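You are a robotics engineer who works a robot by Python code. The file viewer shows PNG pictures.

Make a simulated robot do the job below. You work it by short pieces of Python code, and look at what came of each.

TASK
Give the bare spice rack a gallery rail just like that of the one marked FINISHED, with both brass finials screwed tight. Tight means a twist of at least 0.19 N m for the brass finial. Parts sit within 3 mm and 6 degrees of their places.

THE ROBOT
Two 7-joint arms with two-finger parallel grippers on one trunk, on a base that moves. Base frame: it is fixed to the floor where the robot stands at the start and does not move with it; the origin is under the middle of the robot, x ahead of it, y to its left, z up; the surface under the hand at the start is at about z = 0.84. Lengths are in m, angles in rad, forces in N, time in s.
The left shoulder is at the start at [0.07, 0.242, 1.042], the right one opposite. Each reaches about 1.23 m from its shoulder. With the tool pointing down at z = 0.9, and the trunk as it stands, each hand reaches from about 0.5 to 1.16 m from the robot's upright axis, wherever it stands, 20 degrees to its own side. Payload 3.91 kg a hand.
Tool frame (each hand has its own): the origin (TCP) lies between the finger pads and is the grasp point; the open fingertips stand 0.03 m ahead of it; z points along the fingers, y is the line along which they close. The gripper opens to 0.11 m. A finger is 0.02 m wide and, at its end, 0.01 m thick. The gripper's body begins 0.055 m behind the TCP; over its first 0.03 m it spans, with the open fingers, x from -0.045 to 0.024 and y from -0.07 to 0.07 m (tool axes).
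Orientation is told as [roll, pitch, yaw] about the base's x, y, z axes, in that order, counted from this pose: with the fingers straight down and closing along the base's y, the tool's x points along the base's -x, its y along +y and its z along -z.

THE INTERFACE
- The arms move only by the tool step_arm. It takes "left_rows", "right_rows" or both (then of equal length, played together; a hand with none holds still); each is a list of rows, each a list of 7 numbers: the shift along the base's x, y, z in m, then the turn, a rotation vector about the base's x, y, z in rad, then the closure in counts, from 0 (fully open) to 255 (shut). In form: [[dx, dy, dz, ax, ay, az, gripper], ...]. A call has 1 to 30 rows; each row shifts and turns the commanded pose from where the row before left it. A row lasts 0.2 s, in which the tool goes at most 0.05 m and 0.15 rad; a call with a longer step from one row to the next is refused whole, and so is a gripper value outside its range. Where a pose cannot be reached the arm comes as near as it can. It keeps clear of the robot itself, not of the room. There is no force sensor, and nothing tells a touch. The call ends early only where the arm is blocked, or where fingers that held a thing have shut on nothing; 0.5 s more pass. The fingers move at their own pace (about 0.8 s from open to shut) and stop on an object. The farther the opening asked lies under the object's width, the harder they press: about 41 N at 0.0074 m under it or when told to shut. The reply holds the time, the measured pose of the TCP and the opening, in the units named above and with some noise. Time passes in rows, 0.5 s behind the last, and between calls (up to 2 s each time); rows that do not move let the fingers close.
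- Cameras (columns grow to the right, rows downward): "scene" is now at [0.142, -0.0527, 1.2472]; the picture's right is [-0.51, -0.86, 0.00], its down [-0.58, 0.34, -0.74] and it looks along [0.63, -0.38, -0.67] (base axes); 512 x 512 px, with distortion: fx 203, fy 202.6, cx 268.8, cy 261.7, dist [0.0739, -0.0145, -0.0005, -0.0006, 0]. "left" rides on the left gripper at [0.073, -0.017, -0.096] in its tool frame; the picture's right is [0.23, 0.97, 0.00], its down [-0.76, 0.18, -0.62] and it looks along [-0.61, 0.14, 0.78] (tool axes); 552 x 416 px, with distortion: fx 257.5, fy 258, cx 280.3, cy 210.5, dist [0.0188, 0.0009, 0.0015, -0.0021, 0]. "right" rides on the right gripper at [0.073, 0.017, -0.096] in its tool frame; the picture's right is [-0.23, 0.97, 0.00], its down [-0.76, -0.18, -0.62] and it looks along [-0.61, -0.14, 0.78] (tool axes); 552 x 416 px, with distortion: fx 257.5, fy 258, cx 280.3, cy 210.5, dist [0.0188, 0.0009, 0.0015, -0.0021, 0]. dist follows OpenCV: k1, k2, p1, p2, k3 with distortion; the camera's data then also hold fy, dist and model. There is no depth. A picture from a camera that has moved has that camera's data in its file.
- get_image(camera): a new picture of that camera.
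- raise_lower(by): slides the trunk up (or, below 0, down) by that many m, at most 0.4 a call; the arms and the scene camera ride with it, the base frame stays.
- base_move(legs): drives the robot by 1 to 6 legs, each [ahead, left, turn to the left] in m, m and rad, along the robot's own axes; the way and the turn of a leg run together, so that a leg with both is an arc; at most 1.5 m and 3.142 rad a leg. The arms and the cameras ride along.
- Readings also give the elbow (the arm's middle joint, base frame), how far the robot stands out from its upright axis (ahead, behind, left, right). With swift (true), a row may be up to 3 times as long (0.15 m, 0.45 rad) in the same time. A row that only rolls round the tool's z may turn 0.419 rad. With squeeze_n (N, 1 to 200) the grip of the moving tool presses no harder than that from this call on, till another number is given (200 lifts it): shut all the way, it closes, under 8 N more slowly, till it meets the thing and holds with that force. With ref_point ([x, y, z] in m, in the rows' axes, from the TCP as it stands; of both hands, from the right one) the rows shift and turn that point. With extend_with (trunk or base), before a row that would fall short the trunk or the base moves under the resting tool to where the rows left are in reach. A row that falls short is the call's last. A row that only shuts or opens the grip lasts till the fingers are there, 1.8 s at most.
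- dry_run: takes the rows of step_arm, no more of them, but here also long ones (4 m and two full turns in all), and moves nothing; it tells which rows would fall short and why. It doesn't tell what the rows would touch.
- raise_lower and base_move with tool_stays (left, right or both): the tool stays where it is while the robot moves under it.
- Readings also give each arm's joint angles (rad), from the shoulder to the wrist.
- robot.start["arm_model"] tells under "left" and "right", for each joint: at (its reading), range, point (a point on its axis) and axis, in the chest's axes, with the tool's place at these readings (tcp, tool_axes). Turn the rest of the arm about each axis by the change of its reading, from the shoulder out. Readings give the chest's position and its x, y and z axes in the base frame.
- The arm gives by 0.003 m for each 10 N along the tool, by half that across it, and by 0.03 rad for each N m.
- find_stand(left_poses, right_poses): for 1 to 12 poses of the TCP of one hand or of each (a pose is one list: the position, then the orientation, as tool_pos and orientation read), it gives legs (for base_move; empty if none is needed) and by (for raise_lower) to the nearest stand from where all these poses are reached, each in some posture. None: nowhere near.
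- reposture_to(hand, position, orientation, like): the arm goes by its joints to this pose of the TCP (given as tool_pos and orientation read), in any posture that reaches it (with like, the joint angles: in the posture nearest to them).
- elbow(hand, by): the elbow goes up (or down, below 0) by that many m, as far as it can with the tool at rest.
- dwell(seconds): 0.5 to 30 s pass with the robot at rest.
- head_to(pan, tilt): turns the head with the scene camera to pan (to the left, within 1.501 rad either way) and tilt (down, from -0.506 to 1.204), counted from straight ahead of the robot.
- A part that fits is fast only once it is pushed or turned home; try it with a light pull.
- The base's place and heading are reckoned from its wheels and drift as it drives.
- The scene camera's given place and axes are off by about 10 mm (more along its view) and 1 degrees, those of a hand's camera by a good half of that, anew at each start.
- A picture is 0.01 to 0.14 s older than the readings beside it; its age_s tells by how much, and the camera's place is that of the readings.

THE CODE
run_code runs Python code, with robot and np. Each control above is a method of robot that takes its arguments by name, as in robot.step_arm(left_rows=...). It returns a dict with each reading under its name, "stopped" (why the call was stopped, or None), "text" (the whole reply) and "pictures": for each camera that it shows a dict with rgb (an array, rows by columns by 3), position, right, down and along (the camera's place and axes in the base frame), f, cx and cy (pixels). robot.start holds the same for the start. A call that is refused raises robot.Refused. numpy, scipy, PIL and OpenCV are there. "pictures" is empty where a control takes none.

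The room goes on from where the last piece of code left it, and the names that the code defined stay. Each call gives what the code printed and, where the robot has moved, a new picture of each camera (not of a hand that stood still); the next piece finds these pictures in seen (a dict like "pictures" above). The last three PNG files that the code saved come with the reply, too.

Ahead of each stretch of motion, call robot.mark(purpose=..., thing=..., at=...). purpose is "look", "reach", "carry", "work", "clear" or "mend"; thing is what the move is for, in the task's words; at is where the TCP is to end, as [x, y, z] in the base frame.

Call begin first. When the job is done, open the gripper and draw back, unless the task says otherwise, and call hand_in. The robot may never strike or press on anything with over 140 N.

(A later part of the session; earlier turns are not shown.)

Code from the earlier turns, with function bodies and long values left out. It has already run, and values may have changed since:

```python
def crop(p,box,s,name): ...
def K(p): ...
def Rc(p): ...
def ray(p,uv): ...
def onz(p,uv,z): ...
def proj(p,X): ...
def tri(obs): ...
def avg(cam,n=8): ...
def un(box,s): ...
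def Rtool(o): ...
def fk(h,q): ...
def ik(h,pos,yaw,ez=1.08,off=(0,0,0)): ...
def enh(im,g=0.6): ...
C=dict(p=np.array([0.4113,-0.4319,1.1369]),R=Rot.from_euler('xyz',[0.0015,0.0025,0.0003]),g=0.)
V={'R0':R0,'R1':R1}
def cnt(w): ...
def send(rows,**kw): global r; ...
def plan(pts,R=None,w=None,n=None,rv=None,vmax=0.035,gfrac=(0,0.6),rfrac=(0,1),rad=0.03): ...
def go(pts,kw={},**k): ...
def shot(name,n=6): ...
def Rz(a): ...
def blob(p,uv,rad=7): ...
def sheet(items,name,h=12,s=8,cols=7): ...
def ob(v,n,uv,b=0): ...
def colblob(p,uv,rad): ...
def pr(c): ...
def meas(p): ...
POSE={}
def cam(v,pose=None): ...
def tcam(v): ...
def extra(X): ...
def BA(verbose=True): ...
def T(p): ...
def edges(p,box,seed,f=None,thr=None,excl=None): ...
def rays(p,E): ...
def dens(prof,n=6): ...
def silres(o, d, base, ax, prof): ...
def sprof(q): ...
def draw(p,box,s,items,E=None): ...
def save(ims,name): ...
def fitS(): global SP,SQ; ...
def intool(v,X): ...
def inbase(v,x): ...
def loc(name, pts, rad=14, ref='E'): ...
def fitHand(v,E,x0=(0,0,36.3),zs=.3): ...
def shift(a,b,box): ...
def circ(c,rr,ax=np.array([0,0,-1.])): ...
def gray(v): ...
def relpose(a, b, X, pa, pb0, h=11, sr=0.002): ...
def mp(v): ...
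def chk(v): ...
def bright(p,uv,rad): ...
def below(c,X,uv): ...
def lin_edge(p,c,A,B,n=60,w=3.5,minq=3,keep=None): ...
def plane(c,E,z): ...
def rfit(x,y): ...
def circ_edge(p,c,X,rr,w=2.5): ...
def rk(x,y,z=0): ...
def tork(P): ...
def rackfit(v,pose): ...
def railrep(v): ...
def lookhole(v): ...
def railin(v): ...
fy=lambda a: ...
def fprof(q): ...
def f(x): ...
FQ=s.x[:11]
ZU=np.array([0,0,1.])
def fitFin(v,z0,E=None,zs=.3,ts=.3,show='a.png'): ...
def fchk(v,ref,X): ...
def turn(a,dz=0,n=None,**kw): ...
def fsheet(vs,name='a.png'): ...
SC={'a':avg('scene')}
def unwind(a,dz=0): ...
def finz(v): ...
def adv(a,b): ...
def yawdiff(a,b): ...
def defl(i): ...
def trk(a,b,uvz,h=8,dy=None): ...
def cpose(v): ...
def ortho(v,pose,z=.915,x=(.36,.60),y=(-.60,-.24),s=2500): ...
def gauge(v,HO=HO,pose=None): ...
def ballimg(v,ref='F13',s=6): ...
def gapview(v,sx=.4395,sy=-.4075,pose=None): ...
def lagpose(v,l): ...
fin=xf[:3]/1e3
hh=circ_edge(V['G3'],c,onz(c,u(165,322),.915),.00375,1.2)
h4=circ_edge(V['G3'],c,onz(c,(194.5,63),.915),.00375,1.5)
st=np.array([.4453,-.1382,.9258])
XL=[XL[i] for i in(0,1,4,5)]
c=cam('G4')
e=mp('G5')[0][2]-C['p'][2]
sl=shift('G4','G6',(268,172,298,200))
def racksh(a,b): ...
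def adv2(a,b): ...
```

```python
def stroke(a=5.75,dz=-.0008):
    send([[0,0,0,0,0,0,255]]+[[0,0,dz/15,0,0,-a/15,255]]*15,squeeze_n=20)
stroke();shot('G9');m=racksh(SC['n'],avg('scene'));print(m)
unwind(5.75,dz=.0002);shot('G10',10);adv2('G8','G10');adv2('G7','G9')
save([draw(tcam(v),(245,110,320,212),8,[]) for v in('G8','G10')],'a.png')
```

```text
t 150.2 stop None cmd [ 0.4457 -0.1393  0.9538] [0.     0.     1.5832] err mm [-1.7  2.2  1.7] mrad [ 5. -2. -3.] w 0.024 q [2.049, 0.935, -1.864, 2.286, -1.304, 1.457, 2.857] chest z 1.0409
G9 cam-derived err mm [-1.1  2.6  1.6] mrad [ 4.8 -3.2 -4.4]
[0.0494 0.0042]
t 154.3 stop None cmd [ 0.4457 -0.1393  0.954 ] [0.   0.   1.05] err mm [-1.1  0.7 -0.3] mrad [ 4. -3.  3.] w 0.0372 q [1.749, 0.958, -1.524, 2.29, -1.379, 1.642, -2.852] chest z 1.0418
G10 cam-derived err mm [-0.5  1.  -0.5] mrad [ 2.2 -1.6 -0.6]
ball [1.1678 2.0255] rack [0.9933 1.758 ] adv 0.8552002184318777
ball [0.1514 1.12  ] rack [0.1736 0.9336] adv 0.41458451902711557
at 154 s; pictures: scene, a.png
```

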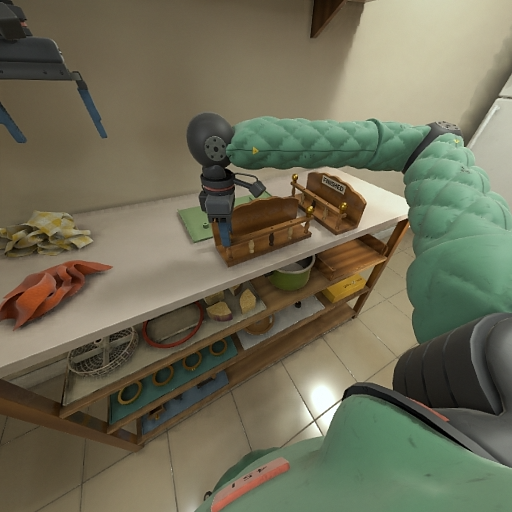

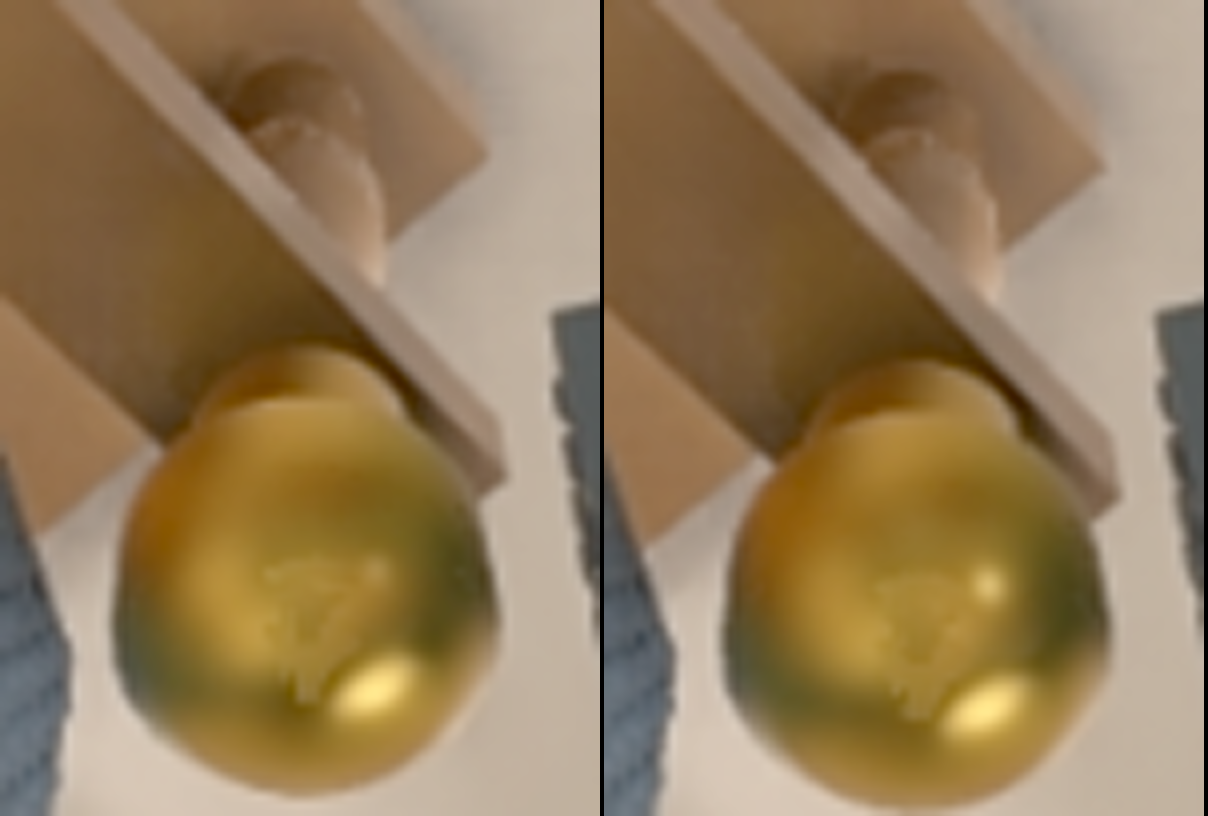

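```python
stroke(dz=-.0006);shot('G11');m=racksh(SC['n'],avg('scene'));print(m);assert np.linalg.norm(m)<.8
unwind(5.75,dz=.0005);shot('G12',10);adv2('G10','G12')
send([[0,0,0,0,0,0,255]]+[[0,0,-.0005/12,0,0,-4.6/12,255]]*12,squeeze_n=12)
shot('G13');m=racksh(SC['n'],avg('scene'));print(m)
```

```text
t 158.6 stop None cmd [ 0.4457 -0.1393  0.9534] [0.     0.     1.5832] err mm [-0.6  2.4 -0.2] mrad [ 2.  1. -4.] w 0.024 q [2.054, 0.932, -1.873, 2.286, -1.304, 1.454, 2.859] chest z 1.0411
G11 cam-derived err mm [-1.2  1.9 -0.2] mrad [ 0.6  0.4 -4.4]
[-0.0313  0.1466]
t 162.9 stop None cmd [ 0.4457 -0.1393  0.9539] [0.   0.   1.05] err mm [-1.8  1.2  1.5] mrad [ 2. -2. -1.] w 0.0371 q [1.745, 0.956, -1.522, 2.288, -1.379, 1.644, -2.848] chest z 1.0426
G12 cam-derived err mm [-1.4  1.5  1. ] mrad [ 2.7 -1.1 -2.4]
ball [-1.2936 -2.4745] rack [-0.391  -0.8531] adv 0.916779092896036
t 166.9 stop None cmd [ 0.4457 -0.1393  0.9534] [0.     0.     2.7332] err mm [-1.8  1.6  0.4] mrad [ 3.  1. -4.] w 0.0244 q [1.976, 0.946, -1.78, 2.29, -1.325, 1.506, 1.724] chest z 1.0416
G13 cam-derived err mm [-1.3  1.9  1.2] mrad [ 2.7 -1.8 -6.5]
[0.2227 0.2077]
at 167 s; pictures: scene, right
```

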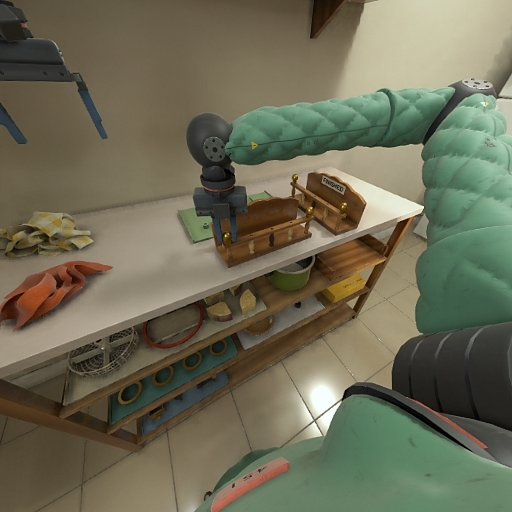

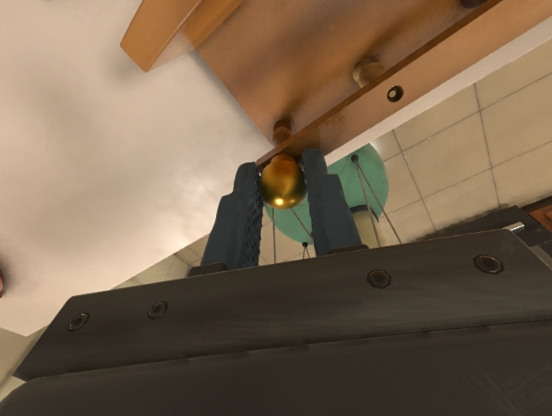

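```python
turn(-1.05,dz=-.0001);shot('G14')
def firm(): send([[0,0,0,0,0,0,255],[0,0,0,0,0,-.05,255],[0,0,0,0,0,-.05,255]],squeeze_n=200)
firm();shot('G15',10);m=racksh(SC['n'],avg('scene'));print(m);adv2('G11','G15');adv2('G9','G11')
```

```text
t 168.1 stop None cmd [ 0.4457 -0.1393  0.9533] [0.     0.     1.6832] err mm [-0.   1.9  0.7] mrad [ 3. -2. -2.] w 0.0244 q [2.053, 0.932, -1.866, 2.288, -1.306, 1.459, 2.759] chest z 1.0408
G14 cam-derived err mm [-1.2  3.5  0.5] mrad [-0.  -2.7 -2. ]
t 169.0 stop None cmd [ 0.4457 -0.1393  0.9533] [0.     0.     1.5832] err mm [-0.3  1.7  0.7] mrad [ 2. -4.  2.] w 0.0241 q [2.054, 0.934, -1.869, 2.288, -1.306, 1.457, 2.855] chest z 1.0409
G15 cam-derived err mm [-0.7  3.3  0.6] mrad [ 1.3 -2.2  2.2]
[0.0617 0.3311]
ball [ 0.2192 -1.0257] rack [0.7518 0.3228] adv 1.4048840576436095
ball [0.3236 2.4917] rack [0.3685 2.3872] adv 1.3923087677398285
at 169 s; pictures: scene, right
```

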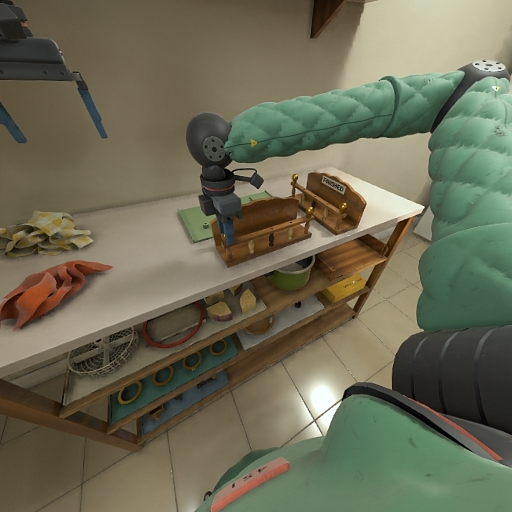

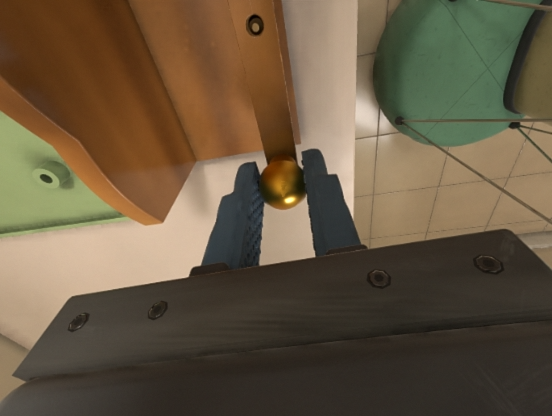

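```python
send([[0,0,.0005,0,0,0,cnt(.037)],[0,0,0,0,0,0,cnt(.037)]]+[[0,0,0,0,0,.4,cnt(.037)]]*11)
send([[0,0,0,0,0,0,255]]+[[0,0,-.0004/8,0,0,-.35,255]]*8,squeeze_n=12)
shot('G16');SC['o']=avg('scene');m=racksh(SC['n'],SC['o']);print(m)
if np.linalg.norm(m)<.8:
    firm();shot('G17',10);m=racksh(SC['n'],avg('scene'));print(m)
```

```text
t 172.3 stop None cmd [ 0.4457 -0.1393  0.9538] [ 0.   0.  -0.3] err mm [-1.3  1.5  0.9] mrad [-1. -3.  3.] w 0.0364 q [1.812, 0.953, -1.588, 2.288, -1.36, 1.613, -1.506] chest z 1.0403
t 175.5 stop None cmd [ 0.4457 -0.1393  0.9534] [ 0.   0.  -3.1] err mm [-1.9  0.9  0.2] mrad [ 8.  3. -0.] w 0.0245 q [1.951, 0.949, -1.752, 2.286, -1.323, 1.518, 1.269] chest z 1.041
G16 cam-derived err mm [-1.8  1.9  0.2] mrad [ 5.6  2.3 -0.9]
[0.3933 0.2978]
t 176.5 stop None cmd [ 0.4457 -0.1393  0.9534] [0.     0.     3.0832] err mm [-1.8  0.9  0.3] mrad [ 0.  3. 11.] w 0.0238 q [1.955, 0.946, -1.754, 2.286, -1.325, 1.524, 1.361] chest z 1.0411
G17 cam-derived err mm [-0.9  1.2  0. ] mrad [ 0.3  2.1 10. ]
[0.5935 0.4552]
at 177 s; pictures: scene, right
```

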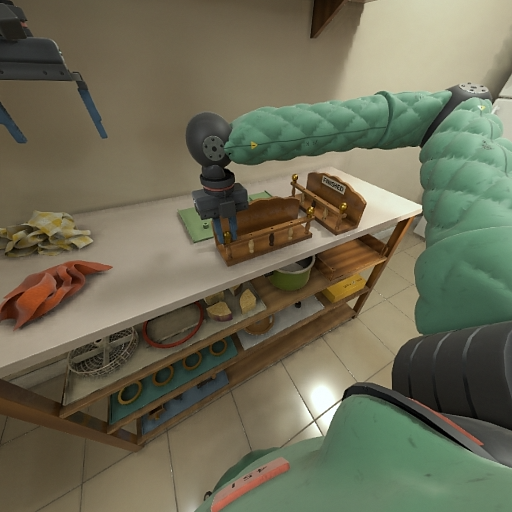

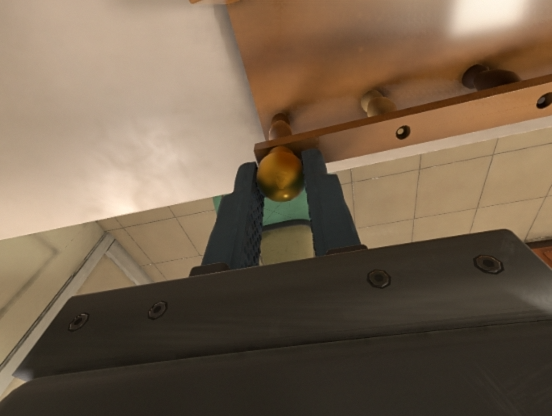

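```python
SC['p']=avg('scene')
turn(-.04,n=2);shot('G18',10);m=racksh(SC['p'],avg('scene'));print(m)
lag=(mp('G18')[1]*C['R'].inv()).as_rotvec()[2];print(lag)
if lag>.007:
    robot.mark(purpose="clear",thing="second brass finial",at=[0.444,-0.138,1.06])
    send([[0,0,0,0,0,0,cnt(.05)]]);shot('G18o',10);yawdiff('G18','G18o')
```

```text
t 177.2 stop None cmd [ 0.4457 -0.1393  0.9534] [0.     0.     3.0432] err mm [-1.4  1.1  0.3] mrad [2. 4. 6.] w 0.0238 q [1.955, 0.946, -1.756, 2.286, -1.325, 1.522, 1.403] chest z 1.041
G18 cam-derived err mm [-0.7  1.7  0.4] mrad [-1.2  3.3  8.1]
[0.0799 0.0727]
0.006970374124667378
at 177 s; pictures: scene
```

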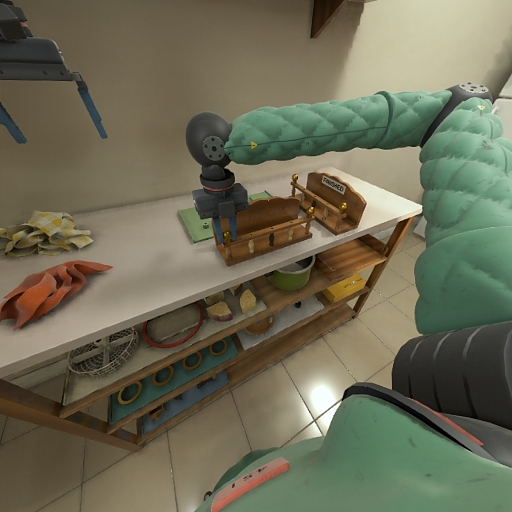

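```python
for i in range(3):
    turn(-.1,n=2);shot(f'G19{i}',10);m=racksh(SC['p'],avg('scene'));print(m)
    if np.linalg.norm(m)>1.:break
last=f'G19{i}'
```

```text
t 177.9 stop None cmd [ 0.4457 -0.1393  0.9534] [0.     0.     2.9432] err mm [-1.8  1.4  0.3] mrad [ 5.  3. 15.] w 0.0238 q [1.965, 0.946, -1.768, 2.286, -1.321, 1.513, 1.496] chest z 1.0412
G190 cam-derived err mm [-0.9  3.6  0.4] mrad [ 2.5  1.1 13.2]
[0.1176 0.1683]
t 178.5 stop None cmd [ 0.4457 -0.1393  0.9534] [0.     0.     2.8432] err mm [-1.7  1.3  0.3] mrad [ 3.  1. 15.] w 0.0238 q [1.969, 0.946, -1.772, 2.286, -1.321, 1.511, 1.593] chest z 1.0413
G191 cam-derived err mm [-1.3  1.3  1.8] mrad [ 3.3  1.8 13.9]
[0.5717 0.3452]
t 179.1 stop None cmd [ 0.4457 -0.1393  0.9534] [0.     0.     2.7432] err mm [-0.3  3.3  0.4] mrad [ 8.  2. 13.] w 0.0238 q [1.97, 0.946, -1.773, 2.286, -1.319, 1.508, 1.696] chest z 1.0413
G192 cam-derived err mm [-0.5  3.1 -0.3] mrad [ 4.4  1.2 10.3]
[1.0167 0.4939]
at 179 s; pictures: scene, right
```

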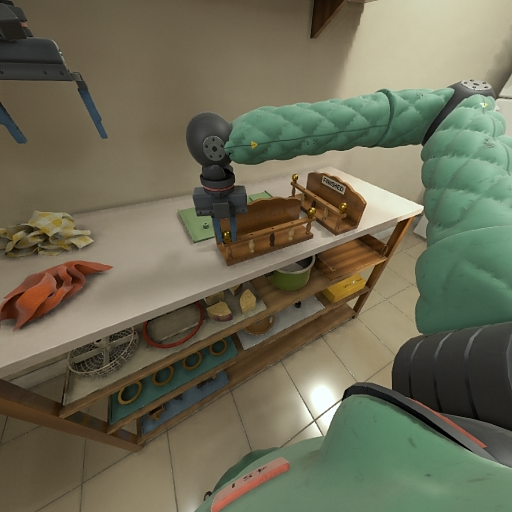

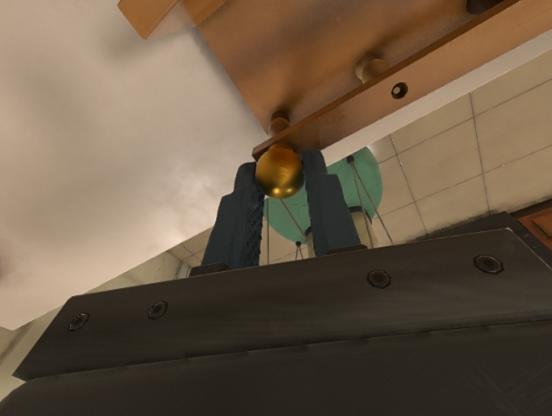

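```python
robot.mark(purpose="clear",thing="second brass finial",at=[0.45,-0.22,1.09])
send([[0,0,0,0,0,0,cnt(.055)]]);shot('G20o',10);yawdiff(last,'G20o')
go([C['p']+[0,0,.07],[0.45,-0.22,1.09]],w=0.11,gfrac=(.35,1),rad=.03)
p=shot('Z',10);crop(p,(150,20,552,260),3.4,'a.png')
s=avg('scene');crop(s,(205,165,375,275),8,'b.png')
```

```text
t 179.6 stop None cmd [ 0.4457 -0.1393  0.9534] [0.     0.     2.7432] err mm [-0.3  0.5  0.6] mrad [9. 3. 4.] w 0.0548 q [1.97, 0.948, -1.773, 2.285, -1.319, 1.508, 1.703] chest z 1.0413
G20o cam-derived err mm [-1.6  2.2  0.9] mrad [7.5 2.2 2.5]
hand yaw change mrad -22.34 shift [0.07 0.23] n 25 res 1.94
t 181.5 stop None cmd [ 0.45 -0.22  1.09] [0.     0.     2.7432] err mm [-1.7  1.7  2.2] mrad [2. 4. 4.] w 0.11 q [2.14, 1.065, -1.689, 2.182, -1.133, 1.723, 1.527] chest z 1.0409
Z cam-derived err mm [-1.5  0.4  1. ] mrad [-0.7  2.8  2.1]
at 181 s; pictures: scene, right, a.png, b.png
```

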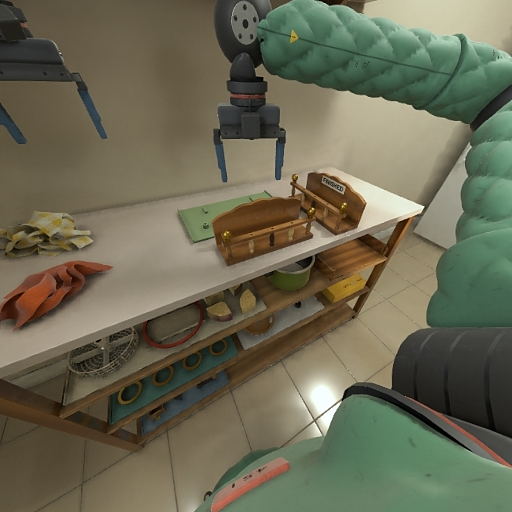

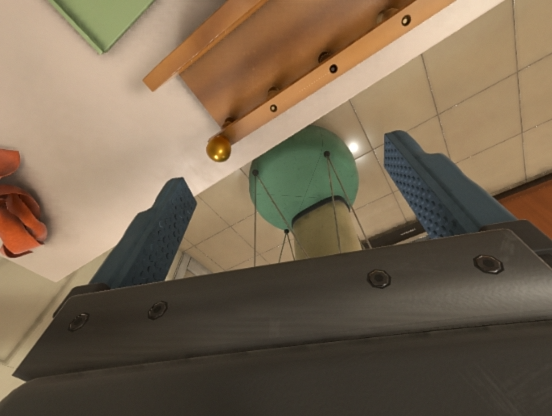

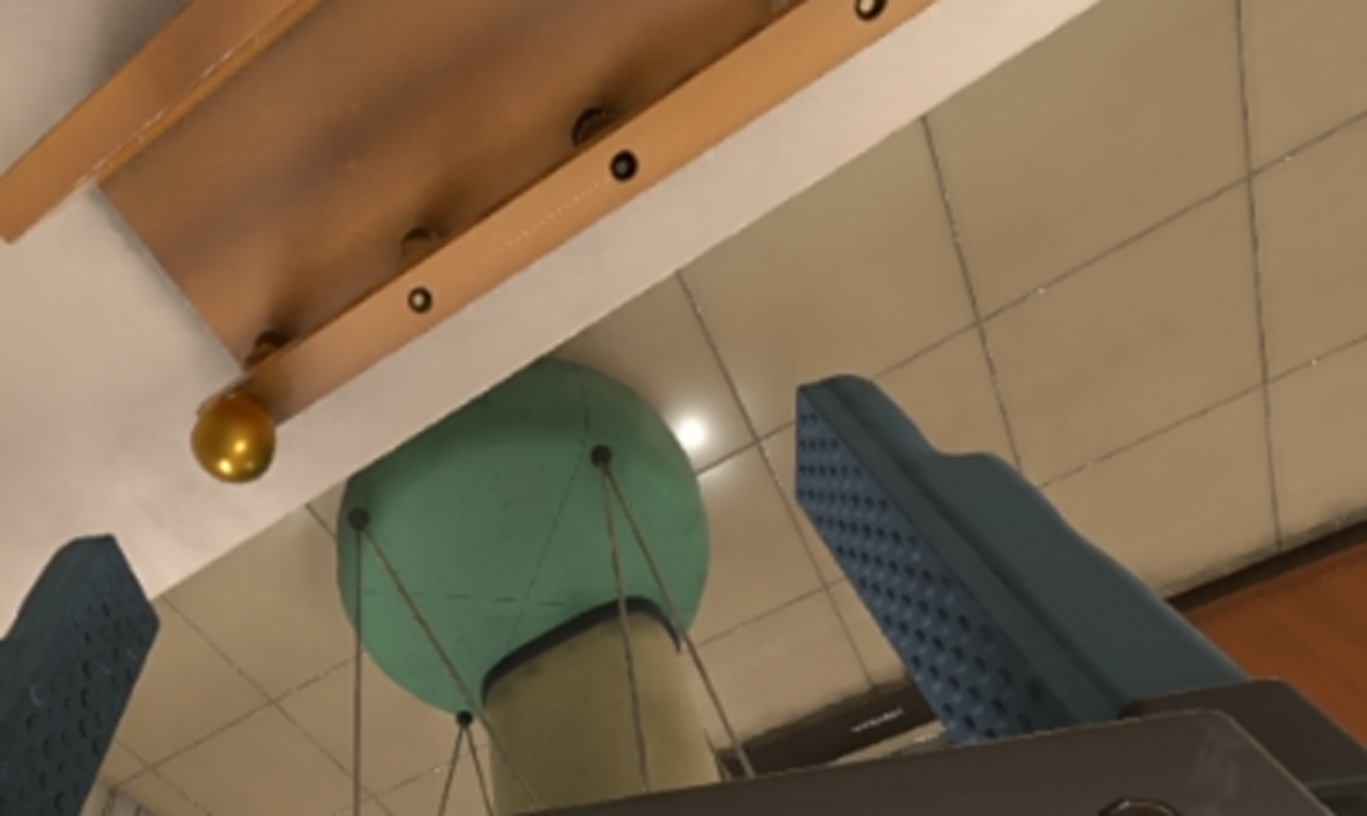

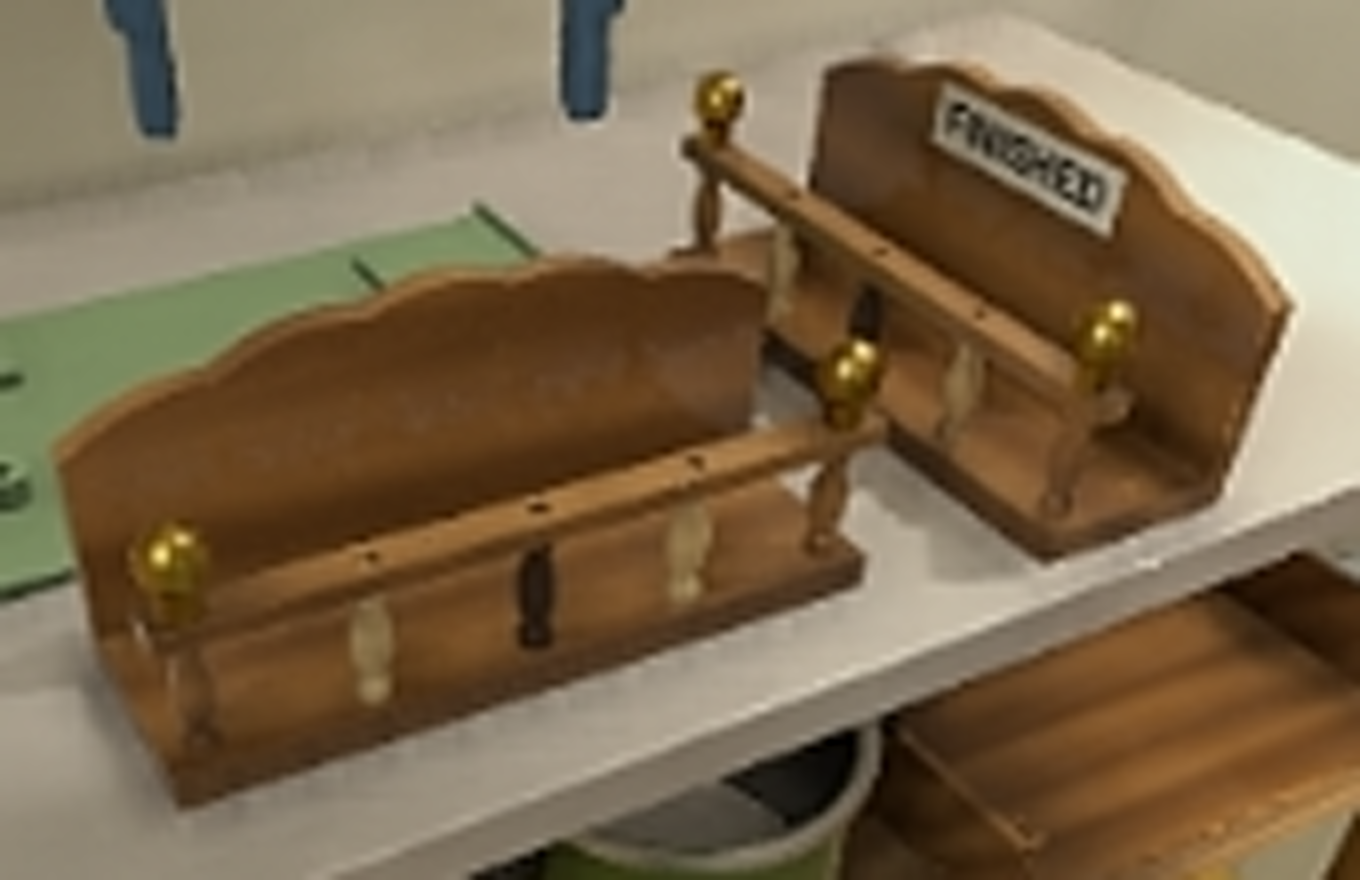

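Request:
hand_in()

```text
Handed in.
```

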